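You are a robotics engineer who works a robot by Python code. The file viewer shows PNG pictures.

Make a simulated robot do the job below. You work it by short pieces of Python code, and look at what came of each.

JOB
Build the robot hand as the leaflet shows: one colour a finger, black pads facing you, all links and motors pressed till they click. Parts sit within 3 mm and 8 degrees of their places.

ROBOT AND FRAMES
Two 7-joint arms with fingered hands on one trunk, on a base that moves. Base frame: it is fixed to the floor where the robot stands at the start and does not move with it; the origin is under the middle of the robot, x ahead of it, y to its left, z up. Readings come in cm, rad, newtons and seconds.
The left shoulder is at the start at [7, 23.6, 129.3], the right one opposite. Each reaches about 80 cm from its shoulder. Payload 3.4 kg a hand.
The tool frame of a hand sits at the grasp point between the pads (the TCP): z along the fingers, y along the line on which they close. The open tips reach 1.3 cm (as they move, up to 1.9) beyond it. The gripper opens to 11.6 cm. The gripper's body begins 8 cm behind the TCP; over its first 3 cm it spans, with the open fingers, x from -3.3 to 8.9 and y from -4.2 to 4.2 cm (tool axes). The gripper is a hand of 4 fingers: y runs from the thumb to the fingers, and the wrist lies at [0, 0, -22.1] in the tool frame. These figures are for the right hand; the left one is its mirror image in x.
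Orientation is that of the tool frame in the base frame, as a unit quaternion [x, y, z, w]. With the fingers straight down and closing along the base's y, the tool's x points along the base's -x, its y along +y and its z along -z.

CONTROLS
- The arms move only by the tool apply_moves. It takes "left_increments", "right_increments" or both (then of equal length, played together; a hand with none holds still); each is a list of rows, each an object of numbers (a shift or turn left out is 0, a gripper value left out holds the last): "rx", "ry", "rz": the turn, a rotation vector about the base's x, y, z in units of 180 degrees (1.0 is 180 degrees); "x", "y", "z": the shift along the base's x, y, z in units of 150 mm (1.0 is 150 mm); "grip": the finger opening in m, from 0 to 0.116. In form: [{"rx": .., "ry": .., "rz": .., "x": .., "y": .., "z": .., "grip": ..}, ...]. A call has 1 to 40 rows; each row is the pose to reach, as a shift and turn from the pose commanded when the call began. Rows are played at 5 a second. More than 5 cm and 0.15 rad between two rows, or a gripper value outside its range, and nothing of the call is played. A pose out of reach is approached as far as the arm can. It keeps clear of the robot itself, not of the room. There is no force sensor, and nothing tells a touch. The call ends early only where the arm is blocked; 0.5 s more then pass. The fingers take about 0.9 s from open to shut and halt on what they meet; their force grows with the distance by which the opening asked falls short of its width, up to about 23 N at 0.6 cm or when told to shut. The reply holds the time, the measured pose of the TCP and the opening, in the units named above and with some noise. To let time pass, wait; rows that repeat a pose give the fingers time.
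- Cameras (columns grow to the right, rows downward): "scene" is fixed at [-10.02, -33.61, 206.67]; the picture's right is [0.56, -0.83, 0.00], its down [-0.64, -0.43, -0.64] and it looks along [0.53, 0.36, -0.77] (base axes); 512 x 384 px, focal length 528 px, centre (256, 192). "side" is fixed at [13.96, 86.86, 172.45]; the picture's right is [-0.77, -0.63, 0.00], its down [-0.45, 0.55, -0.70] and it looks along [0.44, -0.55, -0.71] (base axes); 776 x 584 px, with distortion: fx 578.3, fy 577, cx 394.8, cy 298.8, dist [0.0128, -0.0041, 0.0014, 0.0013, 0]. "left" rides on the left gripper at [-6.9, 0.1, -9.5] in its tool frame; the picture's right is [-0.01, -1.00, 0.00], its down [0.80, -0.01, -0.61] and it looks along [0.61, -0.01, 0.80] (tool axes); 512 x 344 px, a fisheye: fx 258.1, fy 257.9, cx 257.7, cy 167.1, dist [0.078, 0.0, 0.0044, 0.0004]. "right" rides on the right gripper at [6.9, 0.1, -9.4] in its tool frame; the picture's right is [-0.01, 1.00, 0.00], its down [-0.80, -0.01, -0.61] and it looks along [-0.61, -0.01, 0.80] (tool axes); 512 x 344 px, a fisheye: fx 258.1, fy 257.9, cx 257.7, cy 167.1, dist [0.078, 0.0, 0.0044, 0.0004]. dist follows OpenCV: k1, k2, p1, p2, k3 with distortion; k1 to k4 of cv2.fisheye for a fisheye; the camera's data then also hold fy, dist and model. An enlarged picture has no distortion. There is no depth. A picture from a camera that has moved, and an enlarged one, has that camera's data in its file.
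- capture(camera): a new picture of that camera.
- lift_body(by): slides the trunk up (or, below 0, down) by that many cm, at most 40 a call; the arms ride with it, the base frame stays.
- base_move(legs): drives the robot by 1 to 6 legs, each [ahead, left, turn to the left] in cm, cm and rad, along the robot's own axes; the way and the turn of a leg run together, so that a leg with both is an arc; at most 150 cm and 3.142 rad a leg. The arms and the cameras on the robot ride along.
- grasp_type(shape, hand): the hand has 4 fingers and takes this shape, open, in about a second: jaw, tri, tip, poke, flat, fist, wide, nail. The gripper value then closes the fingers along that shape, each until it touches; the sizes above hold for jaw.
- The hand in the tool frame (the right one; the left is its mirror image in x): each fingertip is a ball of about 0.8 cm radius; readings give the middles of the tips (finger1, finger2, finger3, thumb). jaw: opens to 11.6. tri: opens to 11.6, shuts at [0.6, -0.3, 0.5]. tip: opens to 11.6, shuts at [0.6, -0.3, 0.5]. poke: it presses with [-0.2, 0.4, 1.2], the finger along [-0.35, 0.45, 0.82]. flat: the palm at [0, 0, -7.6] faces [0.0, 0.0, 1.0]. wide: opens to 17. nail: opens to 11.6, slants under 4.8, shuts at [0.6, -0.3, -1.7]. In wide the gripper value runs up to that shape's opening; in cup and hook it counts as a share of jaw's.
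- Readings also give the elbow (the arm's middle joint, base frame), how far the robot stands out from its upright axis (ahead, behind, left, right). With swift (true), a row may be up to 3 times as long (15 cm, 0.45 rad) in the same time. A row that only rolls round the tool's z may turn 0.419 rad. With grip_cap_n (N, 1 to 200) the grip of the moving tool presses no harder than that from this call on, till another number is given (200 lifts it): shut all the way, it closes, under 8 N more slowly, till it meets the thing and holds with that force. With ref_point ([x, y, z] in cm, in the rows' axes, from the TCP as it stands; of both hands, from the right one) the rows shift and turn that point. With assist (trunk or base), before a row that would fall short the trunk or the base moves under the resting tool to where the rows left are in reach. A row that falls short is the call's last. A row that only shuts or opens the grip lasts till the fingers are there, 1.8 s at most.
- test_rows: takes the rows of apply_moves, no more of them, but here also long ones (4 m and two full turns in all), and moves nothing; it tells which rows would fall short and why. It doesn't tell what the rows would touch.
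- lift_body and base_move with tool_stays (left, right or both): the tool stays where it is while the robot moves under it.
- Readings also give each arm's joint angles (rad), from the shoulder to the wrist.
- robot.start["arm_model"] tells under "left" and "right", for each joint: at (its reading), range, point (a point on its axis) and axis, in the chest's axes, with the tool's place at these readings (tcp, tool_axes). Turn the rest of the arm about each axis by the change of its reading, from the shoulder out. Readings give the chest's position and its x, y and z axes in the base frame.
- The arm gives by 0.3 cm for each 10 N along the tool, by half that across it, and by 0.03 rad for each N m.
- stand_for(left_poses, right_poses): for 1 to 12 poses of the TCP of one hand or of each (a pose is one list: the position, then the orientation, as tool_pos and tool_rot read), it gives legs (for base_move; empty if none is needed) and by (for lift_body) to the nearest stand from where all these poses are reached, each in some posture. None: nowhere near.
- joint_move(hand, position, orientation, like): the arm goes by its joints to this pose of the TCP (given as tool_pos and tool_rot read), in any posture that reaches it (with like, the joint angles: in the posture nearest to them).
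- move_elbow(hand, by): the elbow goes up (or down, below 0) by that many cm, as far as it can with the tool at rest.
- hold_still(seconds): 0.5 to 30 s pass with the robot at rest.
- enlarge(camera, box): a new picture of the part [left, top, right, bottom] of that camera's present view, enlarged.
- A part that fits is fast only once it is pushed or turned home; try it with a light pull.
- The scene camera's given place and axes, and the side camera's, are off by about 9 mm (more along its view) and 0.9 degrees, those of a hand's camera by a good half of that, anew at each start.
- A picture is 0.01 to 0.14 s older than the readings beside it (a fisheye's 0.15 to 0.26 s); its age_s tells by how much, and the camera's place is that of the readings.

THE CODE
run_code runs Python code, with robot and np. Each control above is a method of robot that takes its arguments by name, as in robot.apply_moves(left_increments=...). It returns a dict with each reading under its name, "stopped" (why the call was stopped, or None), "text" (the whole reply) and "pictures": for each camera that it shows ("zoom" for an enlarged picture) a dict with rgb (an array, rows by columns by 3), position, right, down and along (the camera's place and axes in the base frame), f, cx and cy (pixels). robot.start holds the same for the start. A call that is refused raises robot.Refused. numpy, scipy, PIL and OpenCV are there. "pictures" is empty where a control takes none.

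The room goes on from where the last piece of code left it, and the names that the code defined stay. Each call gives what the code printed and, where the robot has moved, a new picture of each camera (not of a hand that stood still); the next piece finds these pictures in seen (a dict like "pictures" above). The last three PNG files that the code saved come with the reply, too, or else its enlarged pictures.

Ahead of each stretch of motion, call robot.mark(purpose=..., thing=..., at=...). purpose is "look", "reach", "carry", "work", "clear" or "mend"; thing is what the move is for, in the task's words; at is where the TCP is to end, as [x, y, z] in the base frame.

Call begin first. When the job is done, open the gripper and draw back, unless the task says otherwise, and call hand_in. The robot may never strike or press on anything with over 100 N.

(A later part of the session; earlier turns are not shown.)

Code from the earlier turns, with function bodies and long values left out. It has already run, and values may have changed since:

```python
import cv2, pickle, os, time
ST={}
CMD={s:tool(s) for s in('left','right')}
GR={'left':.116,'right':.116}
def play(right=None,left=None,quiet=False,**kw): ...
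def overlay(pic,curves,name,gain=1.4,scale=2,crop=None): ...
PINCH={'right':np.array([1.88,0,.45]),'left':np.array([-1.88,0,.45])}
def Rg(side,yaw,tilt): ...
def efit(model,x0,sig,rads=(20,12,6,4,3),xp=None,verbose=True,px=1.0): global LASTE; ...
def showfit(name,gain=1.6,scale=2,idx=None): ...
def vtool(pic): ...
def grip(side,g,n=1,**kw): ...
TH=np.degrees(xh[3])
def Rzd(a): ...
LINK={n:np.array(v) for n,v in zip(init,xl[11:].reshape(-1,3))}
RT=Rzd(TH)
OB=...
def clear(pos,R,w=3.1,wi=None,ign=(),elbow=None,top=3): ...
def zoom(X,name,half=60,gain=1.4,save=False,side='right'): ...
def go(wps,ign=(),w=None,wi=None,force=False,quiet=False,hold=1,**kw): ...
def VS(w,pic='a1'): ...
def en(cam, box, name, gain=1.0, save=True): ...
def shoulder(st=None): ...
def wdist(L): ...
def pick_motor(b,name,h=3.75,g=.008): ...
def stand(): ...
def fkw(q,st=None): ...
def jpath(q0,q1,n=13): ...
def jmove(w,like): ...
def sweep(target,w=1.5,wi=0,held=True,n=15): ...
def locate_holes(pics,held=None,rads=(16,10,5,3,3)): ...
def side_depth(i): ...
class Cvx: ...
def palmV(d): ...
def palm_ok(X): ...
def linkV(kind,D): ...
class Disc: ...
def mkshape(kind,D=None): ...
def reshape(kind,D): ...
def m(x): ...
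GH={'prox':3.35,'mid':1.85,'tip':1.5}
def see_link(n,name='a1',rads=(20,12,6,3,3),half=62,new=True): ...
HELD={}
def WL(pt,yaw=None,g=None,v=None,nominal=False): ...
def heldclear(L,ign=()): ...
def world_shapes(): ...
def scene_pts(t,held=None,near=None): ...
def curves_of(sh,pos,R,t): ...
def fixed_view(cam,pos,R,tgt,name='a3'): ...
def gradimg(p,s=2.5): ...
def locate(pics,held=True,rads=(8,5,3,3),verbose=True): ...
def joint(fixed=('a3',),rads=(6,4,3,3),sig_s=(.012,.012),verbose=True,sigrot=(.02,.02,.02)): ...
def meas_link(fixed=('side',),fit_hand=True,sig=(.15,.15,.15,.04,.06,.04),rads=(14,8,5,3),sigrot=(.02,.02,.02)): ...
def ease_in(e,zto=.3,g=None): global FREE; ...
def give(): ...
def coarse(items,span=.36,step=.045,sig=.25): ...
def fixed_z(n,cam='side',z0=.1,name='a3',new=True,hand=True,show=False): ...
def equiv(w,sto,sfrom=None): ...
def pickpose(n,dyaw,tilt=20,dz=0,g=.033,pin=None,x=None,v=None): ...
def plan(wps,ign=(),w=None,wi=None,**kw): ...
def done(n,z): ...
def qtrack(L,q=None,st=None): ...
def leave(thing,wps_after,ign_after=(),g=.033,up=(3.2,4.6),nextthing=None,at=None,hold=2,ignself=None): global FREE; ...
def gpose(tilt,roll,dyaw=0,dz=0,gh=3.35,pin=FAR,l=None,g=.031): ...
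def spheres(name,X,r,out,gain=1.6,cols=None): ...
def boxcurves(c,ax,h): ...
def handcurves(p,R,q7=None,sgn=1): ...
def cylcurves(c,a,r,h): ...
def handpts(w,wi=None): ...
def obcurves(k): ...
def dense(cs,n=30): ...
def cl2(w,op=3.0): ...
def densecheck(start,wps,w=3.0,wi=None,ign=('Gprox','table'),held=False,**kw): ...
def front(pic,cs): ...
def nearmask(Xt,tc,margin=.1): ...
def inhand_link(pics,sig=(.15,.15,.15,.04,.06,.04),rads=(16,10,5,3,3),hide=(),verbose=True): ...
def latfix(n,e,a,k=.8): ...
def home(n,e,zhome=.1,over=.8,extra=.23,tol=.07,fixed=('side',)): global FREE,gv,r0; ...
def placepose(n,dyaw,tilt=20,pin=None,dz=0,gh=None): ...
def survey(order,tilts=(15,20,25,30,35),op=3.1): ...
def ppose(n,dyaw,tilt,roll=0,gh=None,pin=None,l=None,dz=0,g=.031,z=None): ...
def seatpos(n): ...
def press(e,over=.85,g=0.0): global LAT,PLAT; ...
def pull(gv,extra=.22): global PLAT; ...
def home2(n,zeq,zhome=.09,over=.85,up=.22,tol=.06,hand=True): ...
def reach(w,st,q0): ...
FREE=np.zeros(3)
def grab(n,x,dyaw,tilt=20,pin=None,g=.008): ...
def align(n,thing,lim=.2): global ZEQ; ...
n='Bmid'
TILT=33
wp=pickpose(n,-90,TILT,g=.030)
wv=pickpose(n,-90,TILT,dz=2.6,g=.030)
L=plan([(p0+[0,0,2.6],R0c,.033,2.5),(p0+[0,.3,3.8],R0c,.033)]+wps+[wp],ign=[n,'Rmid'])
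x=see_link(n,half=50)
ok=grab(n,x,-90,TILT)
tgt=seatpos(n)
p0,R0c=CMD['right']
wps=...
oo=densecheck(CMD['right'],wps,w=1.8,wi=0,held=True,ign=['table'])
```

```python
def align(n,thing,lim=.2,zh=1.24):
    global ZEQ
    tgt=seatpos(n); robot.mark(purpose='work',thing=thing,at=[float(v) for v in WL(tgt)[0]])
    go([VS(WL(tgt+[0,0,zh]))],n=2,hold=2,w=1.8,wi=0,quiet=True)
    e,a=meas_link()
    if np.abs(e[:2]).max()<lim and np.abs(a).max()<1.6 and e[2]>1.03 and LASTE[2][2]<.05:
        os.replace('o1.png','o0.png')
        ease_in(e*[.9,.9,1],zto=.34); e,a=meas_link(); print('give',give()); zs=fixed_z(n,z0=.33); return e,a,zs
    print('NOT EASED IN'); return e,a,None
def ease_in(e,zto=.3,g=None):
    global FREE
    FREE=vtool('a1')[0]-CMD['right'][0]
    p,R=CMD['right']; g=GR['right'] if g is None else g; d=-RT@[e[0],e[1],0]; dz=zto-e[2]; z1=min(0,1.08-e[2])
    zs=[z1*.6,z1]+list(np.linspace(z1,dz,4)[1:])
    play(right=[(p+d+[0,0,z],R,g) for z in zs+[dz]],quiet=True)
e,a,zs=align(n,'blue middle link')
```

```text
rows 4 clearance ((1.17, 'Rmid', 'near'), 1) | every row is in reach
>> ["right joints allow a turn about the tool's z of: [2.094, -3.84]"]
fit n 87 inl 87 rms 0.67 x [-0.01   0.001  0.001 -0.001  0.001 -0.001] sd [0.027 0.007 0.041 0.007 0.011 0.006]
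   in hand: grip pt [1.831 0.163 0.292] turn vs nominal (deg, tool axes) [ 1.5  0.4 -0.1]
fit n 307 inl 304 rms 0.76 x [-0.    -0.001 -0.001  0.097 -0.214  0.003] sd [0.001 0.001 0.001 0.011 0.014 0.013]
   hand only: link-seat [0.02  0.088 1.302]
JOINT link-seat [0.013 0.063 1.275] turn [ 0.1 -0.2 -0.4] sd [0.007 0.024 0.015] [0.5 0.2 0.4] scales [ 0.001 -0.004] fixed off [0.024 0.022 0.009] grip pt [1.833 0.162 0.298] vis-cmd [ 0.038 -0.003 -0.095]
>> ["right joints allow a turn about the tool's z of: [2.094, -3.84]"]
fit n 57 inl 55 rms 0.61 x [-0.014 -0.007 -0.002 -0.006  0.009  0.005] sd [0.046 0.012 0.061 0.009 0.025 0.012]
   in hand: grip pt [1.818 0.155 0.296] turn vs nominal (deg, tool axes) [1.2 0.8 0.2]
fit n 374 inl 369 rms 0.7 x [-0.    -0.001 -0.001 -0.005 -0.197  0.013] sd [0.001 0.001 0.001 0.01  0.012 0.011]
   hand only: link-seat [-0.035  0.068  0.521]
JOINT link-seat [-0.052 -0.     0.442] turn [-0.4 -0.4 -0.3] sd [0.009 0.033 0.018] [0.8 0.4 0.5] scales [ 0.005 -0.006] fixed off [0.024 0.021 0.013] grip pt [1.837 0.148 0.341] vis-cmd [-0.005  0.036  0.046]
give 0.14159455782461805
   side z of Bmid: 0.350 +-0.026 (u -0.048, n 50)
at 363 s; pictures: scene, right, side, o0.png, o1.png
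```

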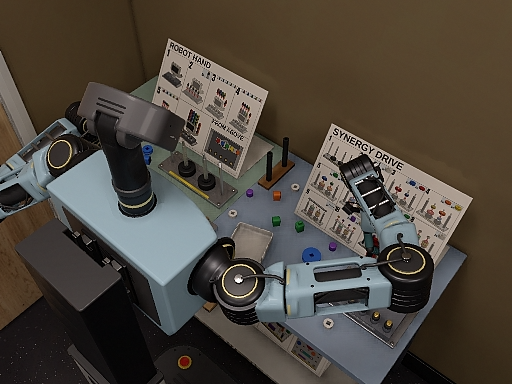

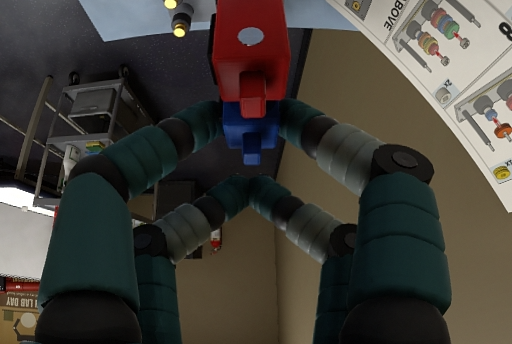

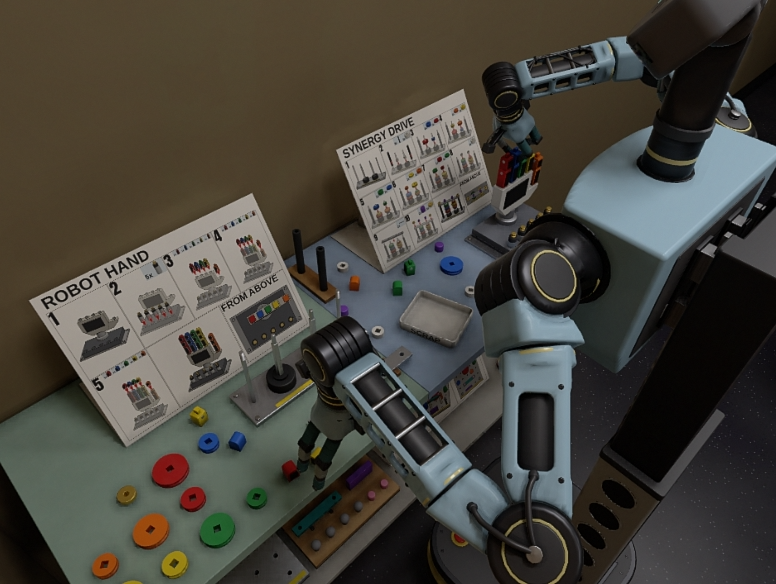

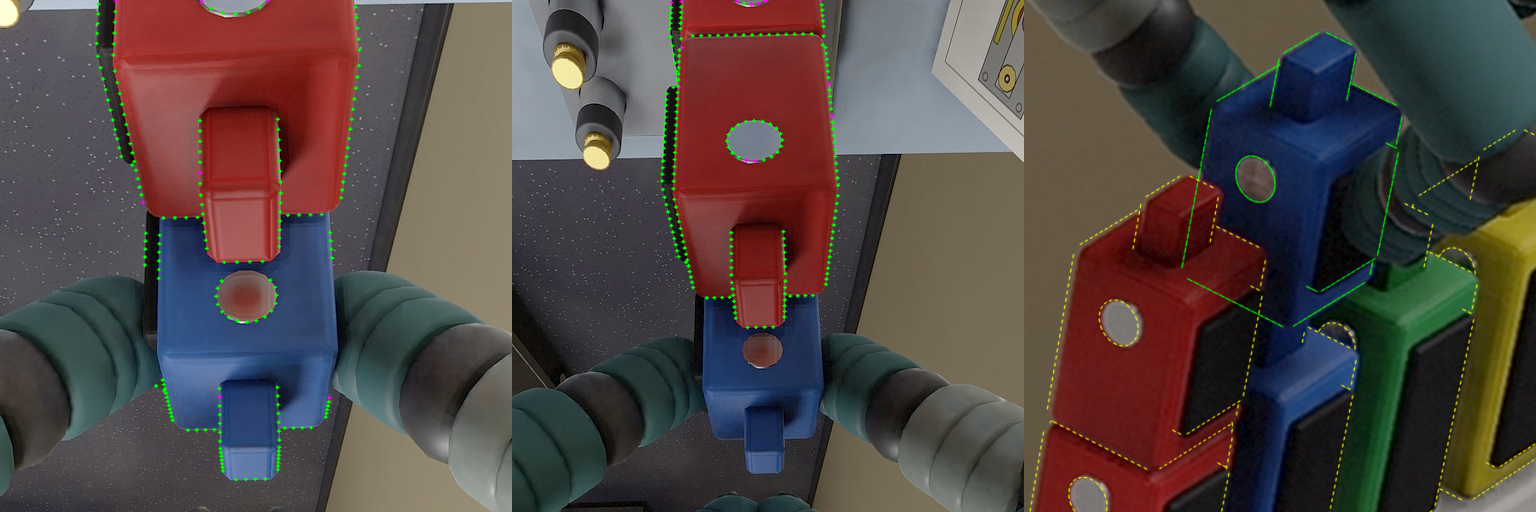

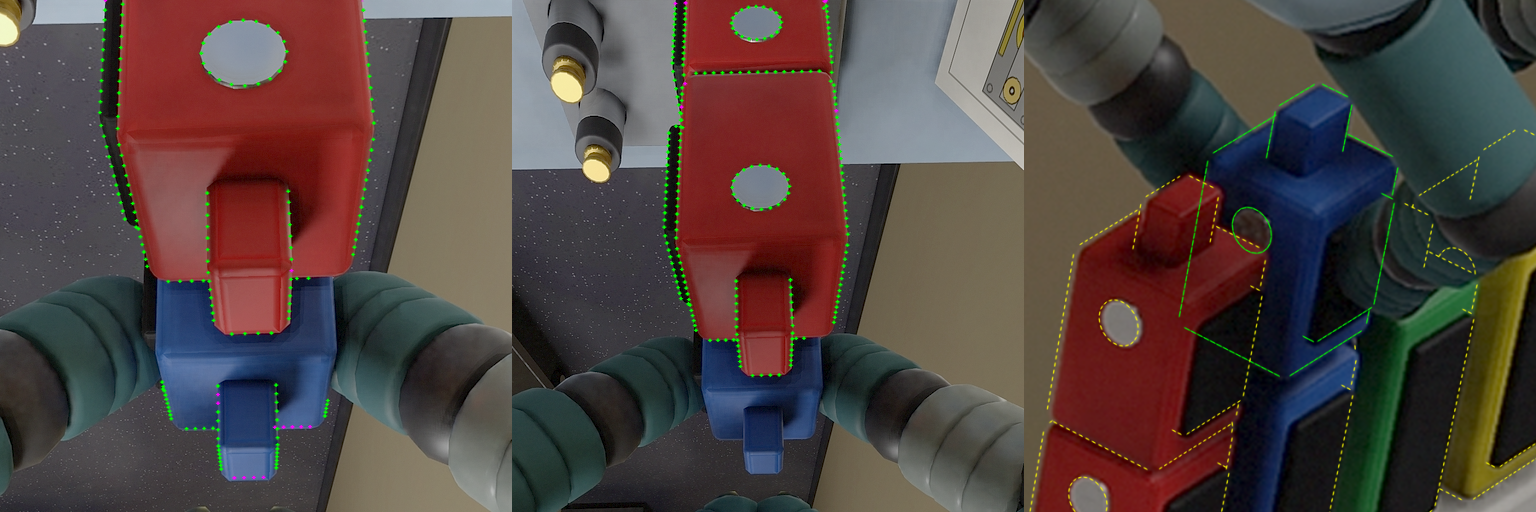

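```python
z=home2(n,.345,zhome=.14,up=.2); fixed_z('Bprox',hand=True)
```

```text
>> ["right joints allow a turn about the tool's z of: [2.094, -3.84]"]
   side z of Bmid: 0.111 +-0.028 (u -0.035, n 43)
PRESS reading give 0.79 z 0.111 w 1.84
>> ["right joints allow a turn about the tool's z of: [2.094, -3.84]"]
   side z of Bmid: 0.117 +-0.026 (u -0.033, n 45)
PULL reading give -0.21 z 0.117
   side z of Bprox: 0.089 +-0.031 (u -0.021, n 62)
at 365 s; pictures: scene, side, o1.png
```

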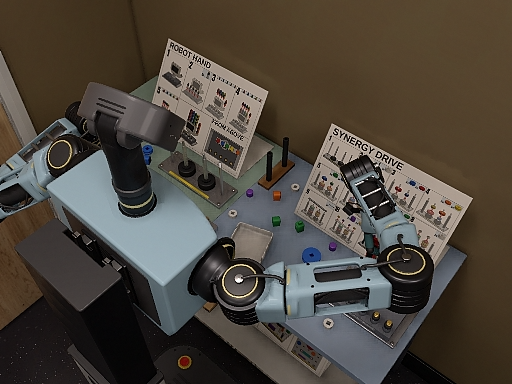

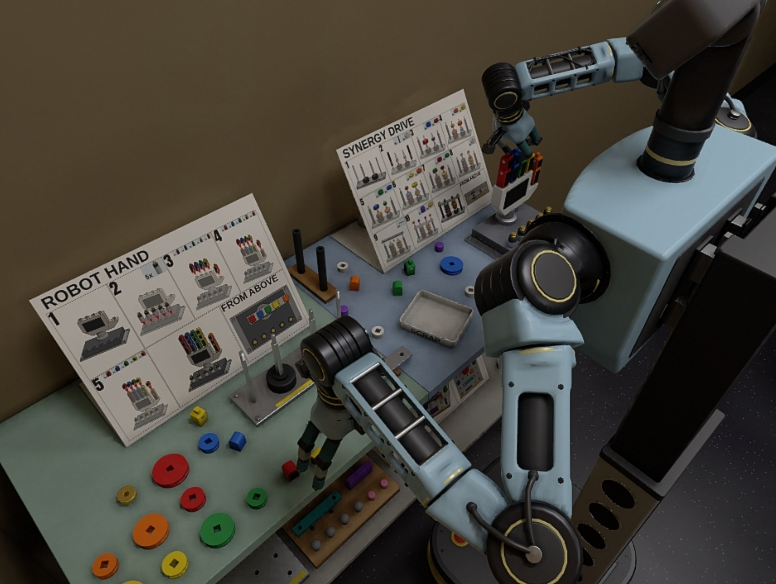

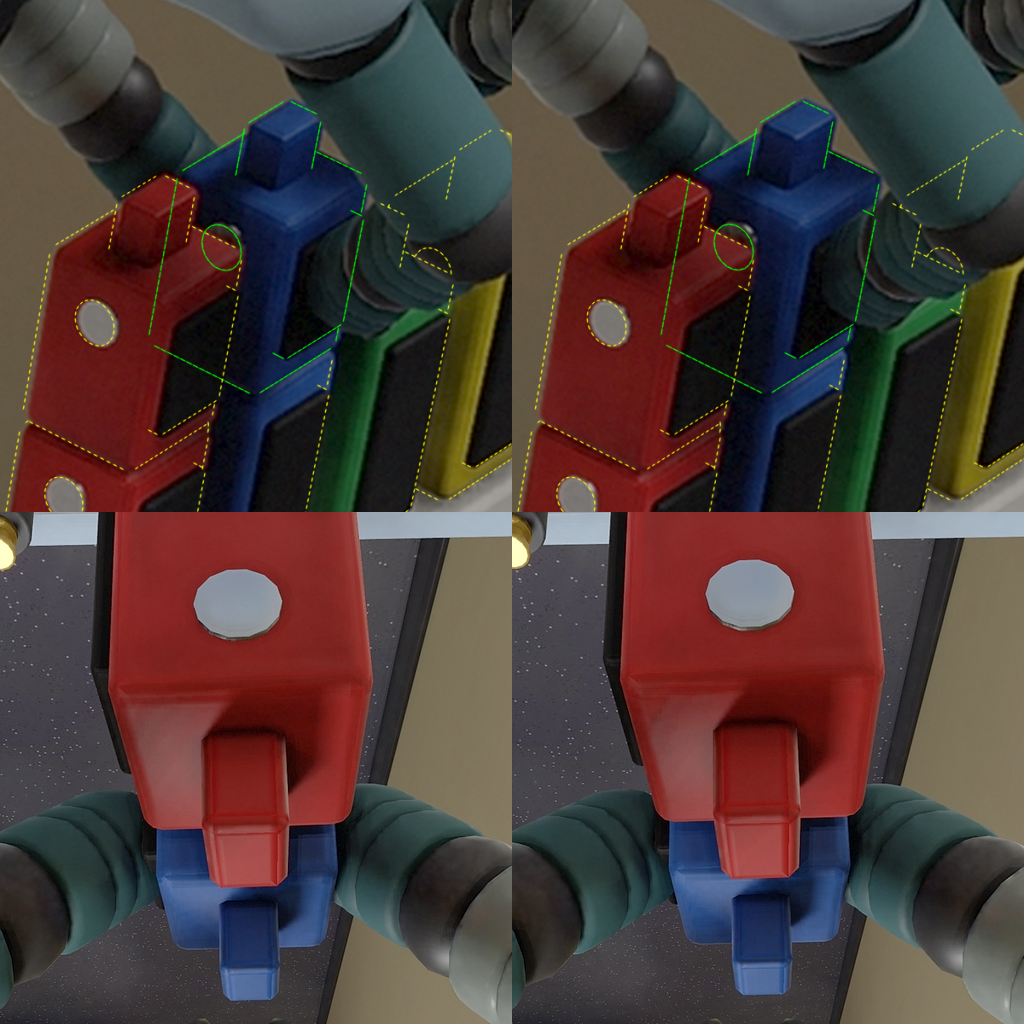

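```python
done('Bmid',.12)
n='Gmid'
for t,dy,ro in((12,0,0),(11,0,3),(12,0,3),(11,3,3),(10,4,3),(10,6,4),(10,8,4)):
    w=ppose(n,-90+dy,t,ro); print(t,dy,ro,sorted(clear(w[0],w[1],3.0,ign=[n],top=3)+clear(w[0],w[1],1.8,0,ign=[n],top=3))[:4])
PP=dict(dyaw=-87,tilt=11,roll=3)
wp=ppose(n,**PP,g=.030); wv=ppose(n,**PP,dz=2.6,g=.030)
wps=[(np.array([65,-10,107.]),Rg('right',-135,24),.032),(np.array([68,2,97.]),Rg('right',-185,15),.031),(wv[0]+[-1.2,0,4],wv[1],.030),wv]
p0,R0c=CMD['right']; GR['right']=.033; L=plan([(p0+[0,0,2.6],R0c,.033,2.5),(p0+[0,0,4.6],R0c,.033)]+wps+[wp],ign=[n,'Bmid']); GR['right']=0.
qt=qtrack(L)
for (a,b,g),t,d in zip(L,qt,wdist(L)): print(a,t[0],d,clear(a,b,3.1,elbow=t[2],ign=[n],top=1))
```

```text
12 0 0 [(0.5, 'Gtip', 'idle'), (0.57, 'leafS', 'cam'), (0.57, 'leafS', 'cam'), (1.09, 'table', 'near')]
11 0 3 [(0.55, 'Gtip', 'idle'), (0.97, 'table', 'near'), (1.0, 'table', 'near'), (1.03, 'leafS', 'cam')]
12 0 3 [(0.56, 'Gtip', 'idle'), (0.82, 'leafS', 'cam'), (0.82, 'leafS', 'cam'), (0.97, 'table', 'near')]
11 3 3 [(0.58, 'Gtip', 'idle'), (0.85, 'leafS', 'cam'), (0.85, 'leafS', 'cam'), (0.97, 'table', 'near')]
10 4 3 [(0.56, 'Gtip', 'idle'), (0.97, 'table', 'near'), (1.0, 'table', 'near'), (1.01, 'leafS', 'cam')]
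10 6 4 [(0.65, 'Gtip', 'idle'), (0.93, 'table', 'near'), (0.97, 'table', 'near'), (0.98, 'leafS', 'cam')]
10 8 4 [(0.72, 'Gtip', 'idle'), (0.89, 'leafS', 'cam'), (0.89, 'leafS', 'cam'), (0.93, 'table', 'near')]
rows 21 clearance ((0.58, 'Gtip', 'idle'), 20) | every row is in reach
wdist 39.4 54.2
[ 65.28  -21.401 104.936] [ 1.78  0.92 -1.9   1.85  1.26 -1.82  0.87] 39.5 [(0.4, 'Bmid', 'near')]
[ 65.275 -21.202 107.524] [ 1.82  0.92 -1.87  1.85  1.29 -1.86  0.84] 39.4 [(2.09, 'Bmid', 'near')]
[ 65.237 -19.655 108.137] [ 1.81  0.87 -1.84  1.8   1.37 -1.9   0.95] 40.4 [(2.74, 'Bmid', 'near')]
[ 65.189 -17.686 107.905] [ 1.79  0.82 -1.82  1.75  1.44 -1.92  1.08] 41.5 [(2.37, 'Rmid', 'near')]
[ 65.141 -15.718 107.673] [ 1.77  0.76 -1.79  1.69  1.51 -1.94  1.21] 42.6 [(2.37, 'Rmid', 'near')]
[ 65.092 -13.749 107.441] [ 1.75  0.72 -1.76  1.65  1.57 -1.94  1.34] 43.5 [(3.12, 'Rmid', 'near')]
[ 65.044 -11.78  107.21 ] [ 1.73  0.68 -1.74  1.6   1.63 -1.94  1.46] 44.3 [(3.31, 'Rmid', 'idle')]
[ 65.091  -9.87  106.739] [ 1.7   0.65 -1.72  1.56  1.68 -1.92  1.59] 45.0 [(3.99, 'Rmid', 'idle')]
[ 65.461  -8.158 105.465] [ 1.67  0.61 -1.72  1.53  1.71 -1.88  1.72] 45.7 [(4.65, 'Rmid', 'idle')]
[ 65.881  -6.476 104.063] [ 1.64  0.58 -1.71  1.49  1.72 -1.84  1.84] 46.3 [(5.76, 'Rmid', 'idle')]
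[ 66.301  -4.794 102.662] [ 1.61  0.55 -1.71  1.46  1.74 -1.79  1.96] 46.9 [(6.53, 'Rmid', 'idle')]
[ 66.722  -3.112 101.26 ] [ 1.58  0.52 -1.71  1.43  1.74 -1.74  2.09] 47.4 [(7.34, 'Rmid', 'idle')]
[67.142 -1.431 99.859] [ 1.55  0.5  -1.7   1.4   1.75 -1.69  2.21] 47.8 [(8.59, 'Rmid', 'idle')]
[67.563  0.251 98.457] [ 1.52  0.47 -1.7   1.38  1.75 -1.63  2.33] 48.1 [(9.79, 'leafS', 'cam')]
[68.029  1.925 96.973] [ 1.49  0.44 -1.7   1.36  1.74 -1.56  2.45] 48.4 [(9.05, 'leafS', 'cam')]
[68.736  3.559 95.052] [ 1.46  0.41 -1.71  1.33  1.72 -1.49  2.56] 49.0 [(7.88, 'leafS', 'cam')]
[69.502  5.182 93.022] [ 1.42  0.37 -1.71  1.29  1.7  -1.42  2.67] 49.7 [(6.75, 'leafS', 'cam')]
[70.269  6.806 90.993] [ 1.38  0.33 -1.72  1.24  1.68 -1.35  2.79] 50.3 [(5.77, 'leafS', 'cam')]
[71.141  7.909 88.442] [ 1.34  0.28 -1.73  1.16  1.66 -1.28  2.85] 51.4 [(4.33, 'leafS', 'cam')]
[71.951  7.985 84.819] [ 1.27  0.21 -1.75  1.    1.65 -1.23  2.76] 53.4 [(1.54, 'Gtip', 'idle')]
[72.025  7.985 82.92 ] [ 1.23  0.17 -1.75  0.93  1.65 -1.21  2.73] 54.2 [(0.54, 'Gtip', 'idle')]
at 365 s; pictures: scene, side
```

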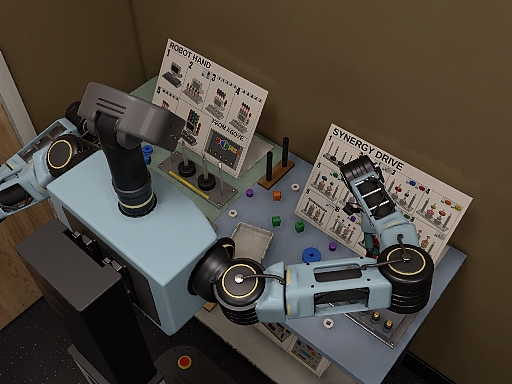

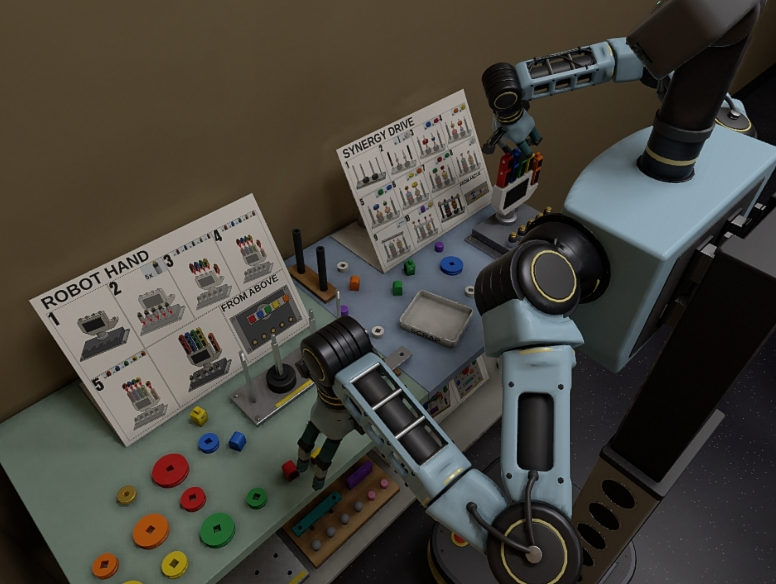

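```python
PP=dict(dyaw=-88,tilt=11.5,roll=2)
wp=ppose(n,**PP,g=.030); wv=ppose(n,**PP,dz=2.6,g=.030)
wps=[(np.array([65,-10,106.5]),Rg('right',-130,19),.032),(np.array([68,2,97.]),Rg('right',-183,14),.031),(wv[0]+[-1.0,0,3.5],wv[1],.030),wv]
leave('blue middle link',wps,[n],g=.033,up=(2.6,4.6),nextthing='green middle link',at=wp[0])
x=see_link(n,half=50); print(x); fixed_z('Rmid',hand=False); fixed_z('Bmid',hand=False)
zoom(np.array([*LINK['Gtip'][:2],81.5]),'tipG',36,save=True)
```

```text
rows 22 clearance ((1.61, 'Rmid', 'near'), 0) | every row is in reach
own [0.5, 2.19, 2.79, 3.59, 3.53, 4.34]
arm (1.61, 'Rmid', 'near') q end [ 1.28  0.19 -1.74  0.98  1.66 -1.26  2.78] max ik err 0.0
>> ["right joints allow a turn about the tool's z of: [2.094, -3.84]"]
>> ["right joints allow a turn about the tool's z of: [0.175, -5.76]"]
right pos [71.99  8.18 85.57] err [-0.06  0.17  0.03] roterr deg [-0.23  0.18  0.31] w 3.05 
   tips [[1.92, 2.39, 0.4], [-1.87, 2.41, 0.47], [-1.86, -2.35, 0.48], [1.88, -2.27, 0.5]] 
   q [1.319, 0.175, -1.812, 0.988, 1.724, -1.232, 2.779] elbow [52.33, -11.68, 118.59]
t 370.3 base [22.3, 17.85, -0.11] chest [22.54, 17.73, 126.05] stopped None
fit n 178 inl 177 rms 0.67 x [  73.564    7.169   80.177 -121.632] sd [0.008 0.007 0.02  0.242]
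[  73.564    7.169   80.177 -121.632]
   side z of Rmid: 0.157 +-0.019 (u -0.061, n 117)
   side z of Bmid: 0.102 +-0.024 (u -0.036, n 75)
at 370 s; pictures: scene, right, side, o1.png, tipG.png
```

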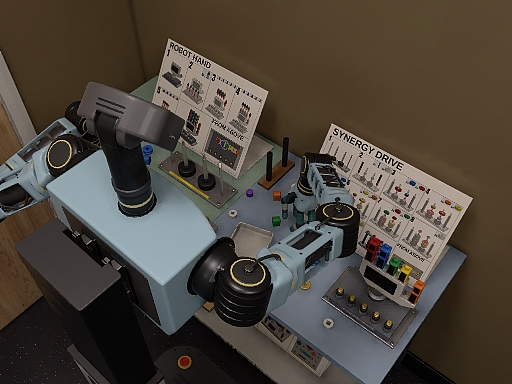

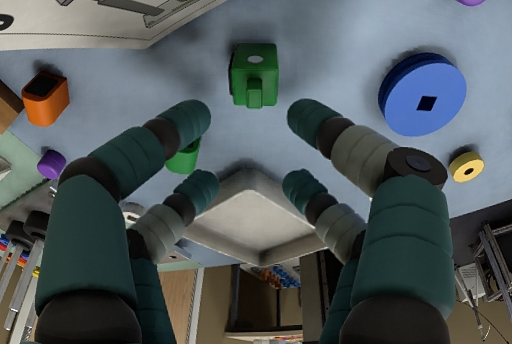

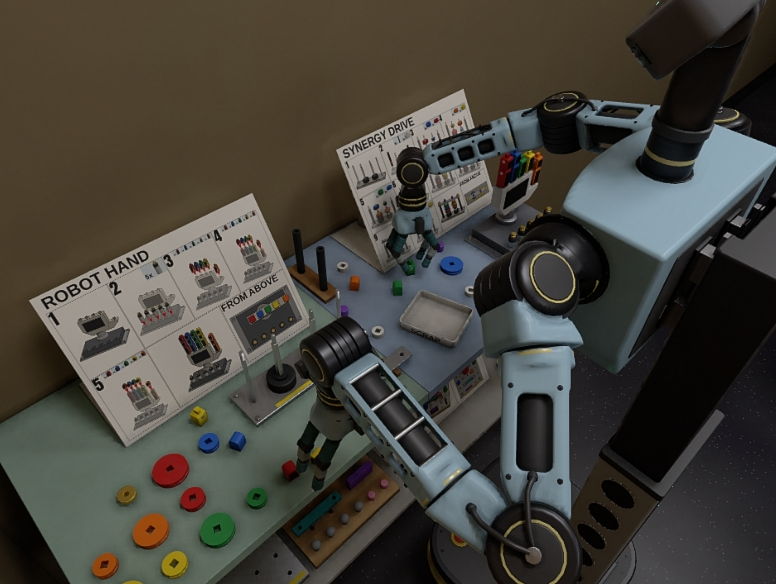

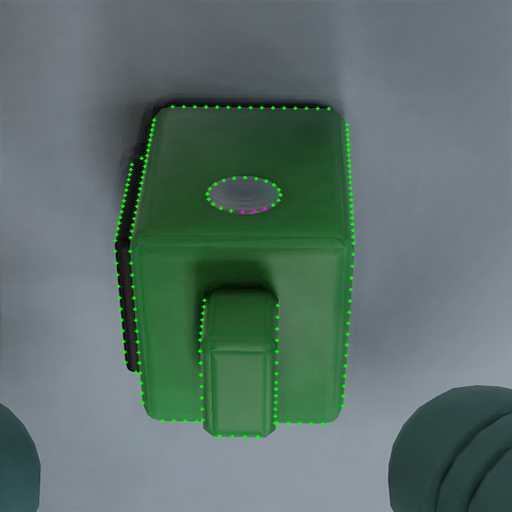

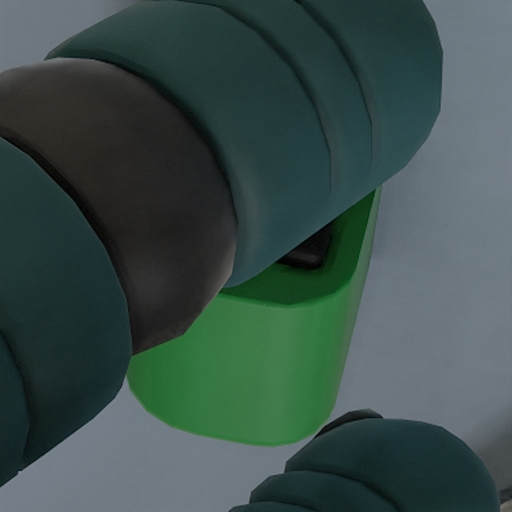

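```python
def grab2(n,x,PP,g=.008,op=.030):
    kind=n[1:]; l=np.array([x[0],x[1],x[3]]); wg=ppose(n,**PP,l=l,z=x[2],g=op); pin=PP.get('pin',PINCH['right']); gh=PP.get('gh') or GH[kind]
    w=VS(wg); p0=CMD['right'][0]; d=w[0]-p0; print('move',d)
    go([(p0+[d[0],d[1],d[2]*.3],w[1],None),w],ign=[n],v=1.3,hold=0,quiet=True)
    grip('right',g,1,quiet=True); print('width',ST['right_width'],ST['right_fingertips'])
    OB.pop(n,None); R_=wg[1].T@Rzd(x[3]); t=np.array(ST['right_fingertips']); i=(0,3) if pin[0]>0 else (1,2)
    HELD.update(n=n,R=R_,R0=R_.copy(),b=pin-R_@[-.07,0,gh]+[0,.07+(t[i[0],1]+t[i[1],1])/2*.8,-.15],dyaw=PP['dyaw'],tilt=PP['tilt'],pin=pin)
    return 1.1<ST['right_width']<2.2
ok=grab2(n,x,PP); assert ok
tgt=seatpos(n); robot.mark(purpose='carry',thing='green middle link',at=[float(v) for v in WL(tgt,nominal=True)[0]])
en('right',[185,25,325,175],'a1',save=False); inhand_link(['a1'],rads=(20,12,6,3,3)); showfit('o2',scale=1)
p0,R0c=CMD['right']
wps=[(p0+[-.2,0,2.8],R0c,0.0,2.5),(p0+[-1.2,-.5,6.5],Rzd(3)@R0c,0.0),(np.array([67,0,99.]),Rg('right',-172,12),0.),WL(tgt+RT@[-3.5,11,5.2],yaw=TH-28),WL(tgt+RT@[-2.5,2,5.2],yaw=TH-3),WL(tgt+RT@[-.3,-.1,3.9]),WL(tgt+[0,0,1.55],v=2)]
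oo=densecheck(CMD['right'],wps,w=1.8,wi=0,held=True,ign=['table'])
print(min(o[1] for o in oo),min(o[2] for o in oo)); print(*oo[-7:],sep='\n')
assert min(o[1][0] for o in oo)>.6 and min(o[2][0] for o in oo)>.45
go(wps,w=1.8,wi=0,hold=2)
e,a=meas_link(rads=(20,12,6,3,3))
```

```text
move [ 0.08  -0.264 -2.689]
rows 4 clearance ((0.54, 'leafS', 'cam'), 3) | every row is in reach
>> ["right joints allow a turn about the tool's z of: [0.349, -5.585]"]
>> ["right joints allow a turn about the tool's z of: [0.349, -5.585]"]
width 1.75 [[1.91, 1.83, 0.39], [-1.9, 0.43, -0.03], [-1.89, -0.45, 0.13], [1.81, -1.49, 0.29]]
fit n 136 inl 134 rms 0.53 x [-0.154 -0.008 -0.032  0.021  0.011 -0.013] sd [0.013 0.005 0.027 0.004 0.006 0.006]
   in hand: grip pt [1.724 0.268 0.266] turn vs nominal (deg, tool axes) [ 1.2  0.7 -0.8]
(0.71, 'leafS', 'cam') (0.77, 'Gprox')
(array([ 62. , -13. , 107.6]), (4.26, 'Rmid', 'near'), (3.86, 'Rmid'))
(array([ 62. , -15.6, 107.9]), (3.0, 'Rmid', 'near'), (2.72, 'Rmid'))
(array([ 62.3, -18.4, 107.9]), (2.55, 'Rmid', 'near'), (2.14, 'Rmid'))
(array([ 62.5, -21.2, 107.9]), (2.48, 'Bmid', 'near'), (2.0, 'Bmid'))
(array([ 63.8, -23.9, 107. ]), (1.94, 'Bmid', 'near'), (1.11, 'Bmid'))
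(array([ 64.8, -24.7, 105.2]), (1.55, 'Bmid', 'near'), (1.02, 'Bmid'))
(array([ 65. , -24.7, 104.2]), (1.15, 'Bmid', 'near'), (0.77, 'Gprox'))
rows 22 clearance ((1.15, 'Bmid', 'near'), 19) | every row is in reach
>> ["right joints allow a turn about the tool's z of: [2.443, -3.491]"]
right pos [ 64.9  -24.62 104.39] err [-0.06  0.1   0.15] roterr deg [0.05 0.12 0.14] w 1.72 
   tips [[1.91, 1.83, 0.39], [-1.9, 0.43, -0.03], [-1.89, -0.45, 0.13], [1.83, -1.4, 0.28]] 
   q [1.77, 1.147, -1.819, 1.763, 1.464, -1.614, 0.567] elbow [37.67, -31.72, 128.16]
t 377.3 base [22.3, 17.85, -0.11] chest [22.26, 17.52, 126.19] stopped None
fit n 134 inl 134 rms 0.56 x [ 0.013  0.037 -0.03   0.013  0.002 -0.   ] sd [0.014 0.005 0.027 0.004 0.007 0.006]
   in hand: grip pt [1.737 0.306 0.236] turn vs nominal (deg, tool axes) [ 1.9  0.8 -0.8]
fit n 446 inl 442 rms 0.73 x [ 0.    -0.002 -0.001  0.145 -0.164 -0.072] sd [0.001 0.001 0.001 0.01  0.014 0.015]
   hand only: link-seat [ 0.001 -0.049  1.578]
JOINT link-seat [-0.003 -0.092  1.508] turn [ 0.5  0.7 -0.1] sd [0.005 0.016 0.017] [0.3 0.2 0.3] scales [ 0.005 -0.001] fixed off [0.021 0.028 0.009] grip pt [1.696 0.303 0.307] vis-cmd [-0.022 -0.074 -0.009]
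at 377 s; pictures: scene, right, side, o2.png, o1.png
```

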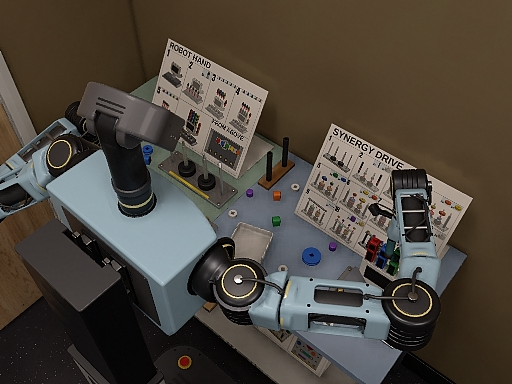

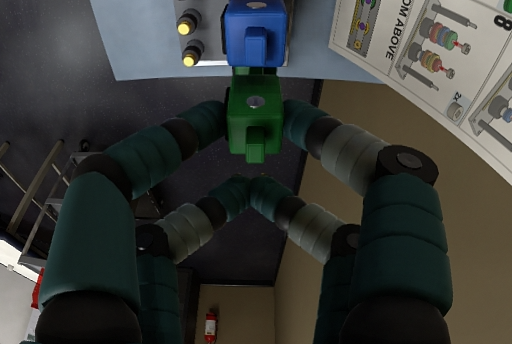

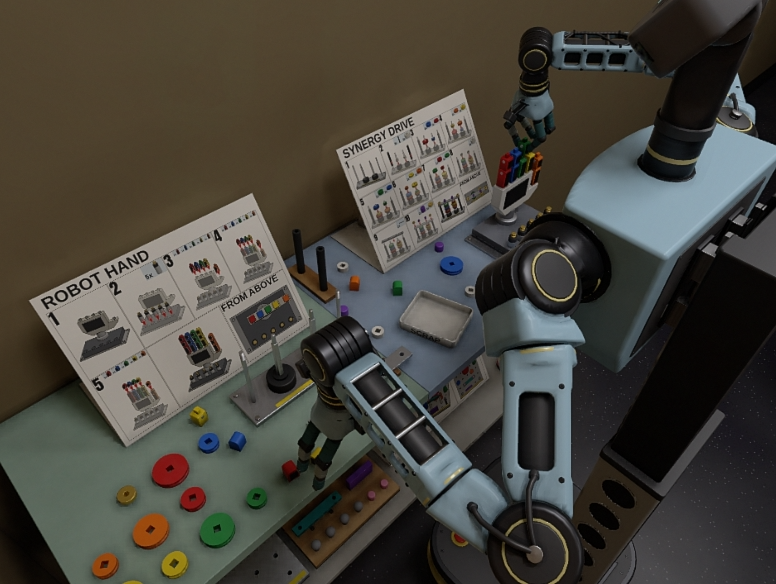

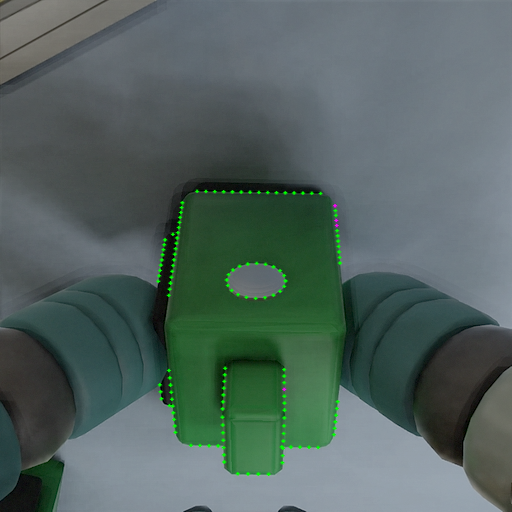

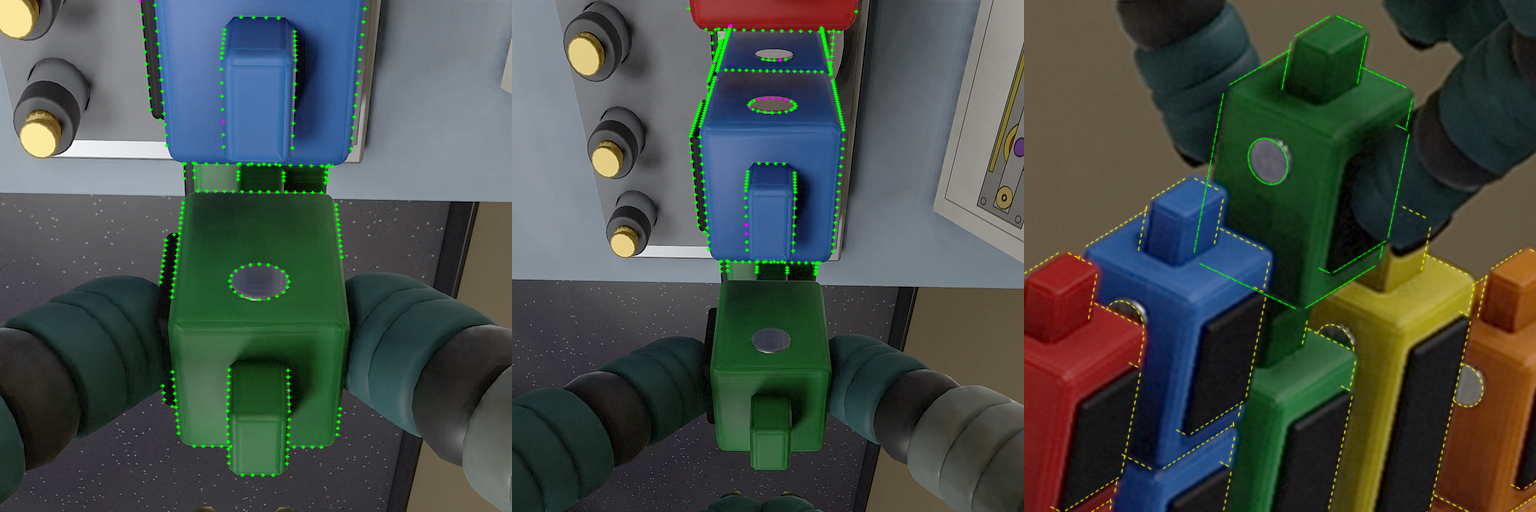

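```python
e,a,zs=align(n,'green middle link')
```

```text
rows 4 clearance ((1.01, 'Bmid', 'near'), 1) | every row is in reach
>> ["right joints allow a turn about the tool's z of: [2.443, -3.491]"]
fit n 113 inl 113 rms 0.46 x [ 0.042  0.002 -0.067  0.003  0.004  0.002] sd [0.016 0.005 0.028 0.005 0.011 0.007]
   in hand: grip pt [1.738 0.305 0.24 ] turn vs nominal (deg, tool axes) [ 2.   1.4 -0.7]
fit n 401 inl 396 rms 0.76 x [-0.001 -0.002 -0.    -0.021 -0.175 -0.174] sd [0.001 0.001 0.001 0.011 0.013 0.015]
   hand only: link-seat [0.071 0.124 1.242]
JOINT link-seat [0.068 0.1   1.214] turn [ 0.4 -0.3  0. ] sd [0.006 0.017 0.017] [0.5 0.2 0.3] scales [0.003 0.002] fixed off [0.022 0.028 0.006] grip pt [1.711 0.302 0.282] vis-cmd [ 0.039 -0.012 -0.054]
>> ["right joints allow a turn about the tool's z of: [2.443, -3.491]"]
fit n 80 inl 80 rms 0.45 x [ 0.017 -0.012 -0.032 -0.001  0.001 -0.   ] sd [0.029 0.008 0.042 0.007 0.015 0.007]
   in hand: grip pt [1.729 0.291 0.25 ] turn vs nominal (deg, tool axes) [ 1.9  1.8 -0.8]
fit n 431 inl 424 rms 0.74 x [-0.    -0.001  0.001 -0.037 -0.24  -0.068] sd [0.001 0.001 0.001 0.008 0.01  0.012]
   hand only: link-seat [-0.009  0.07   0.376]
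JOINT link-seat [-0.006  0.004  0.288] turn [ 0.4 -0.2  0.1] sd [0.006 0.018 0.018] [0.5 0.2 0.3] scales [ 0.007 -0.003] fixed off [0.02  0.028 0.011] grip pt [1.689 0.289 0.334] vis-cmd [ 0.05   0.013 -0.061]
give -0.006101284978257127
   side z of Gmid: 0.293 +-0.021 (u -0.048, n 60)
at 380 s; pictures: scene, right, side, o0.png, o1.png
```

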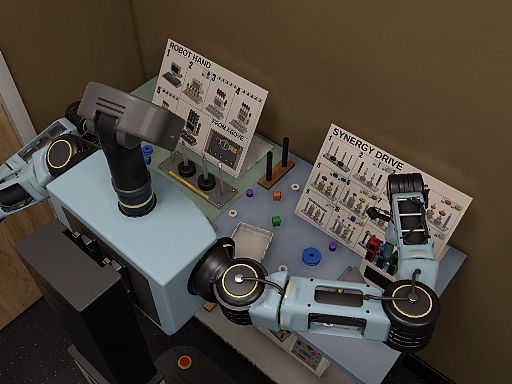

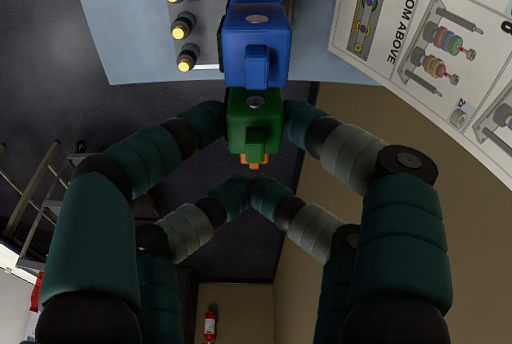

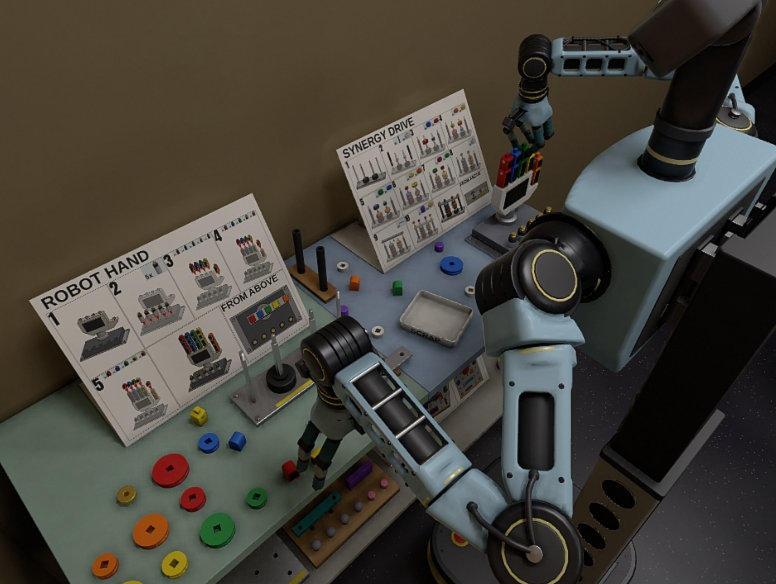

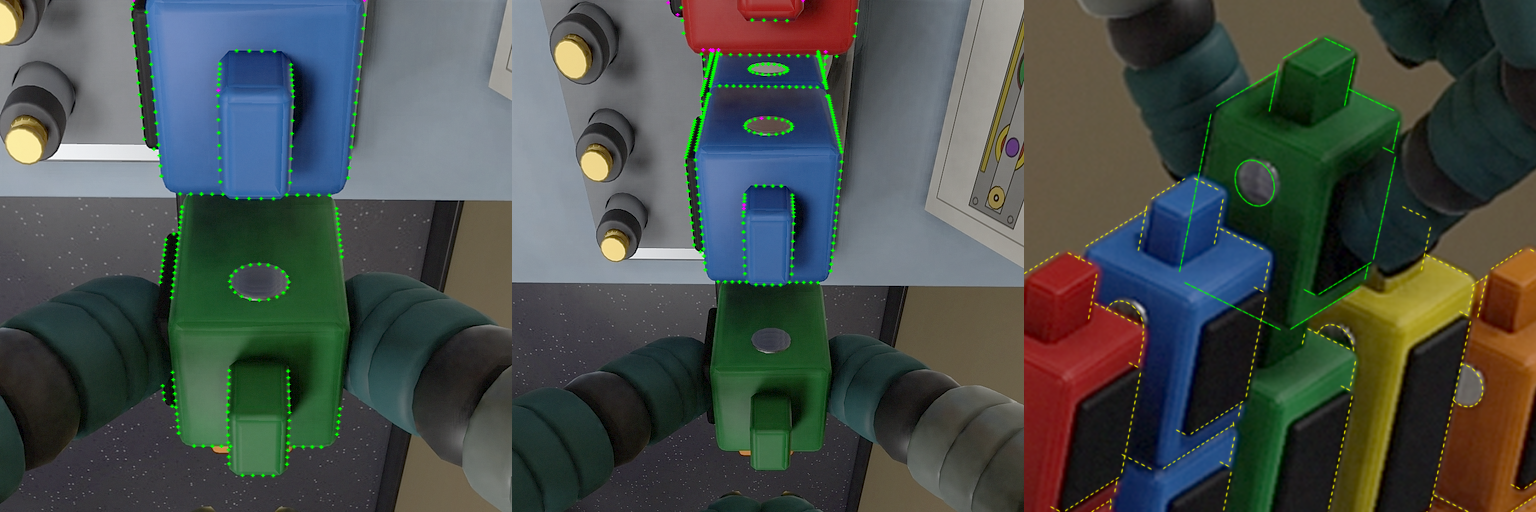

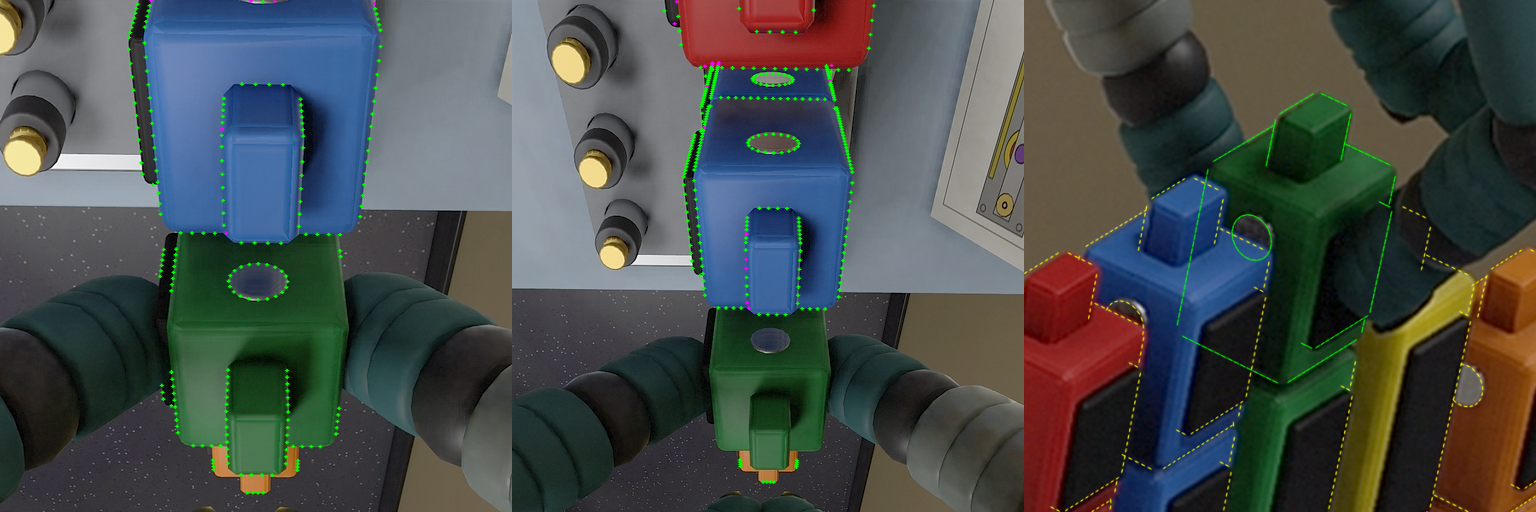

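```python
z=home2(n,.30,zhome=.12,up=.2)
```

```text
>> ["right joints allow a turn about the tool's z of: [2.443, -3.491]"]
   side z of Gmid: 0.132 +-0.021 (u -0.028, n 57)
PRESS reading give 0.65 z 0.132 w 1.78
>> ["right joints allow a turn about the tool's z of: [2.443, -3.491]"]
   side z of Gmid: 0.133 +-0.021 (u -0.027, n 53)
PULL reading give -0.14 z 0.133
at 381 s; pictures: scene, side, o1.png
```

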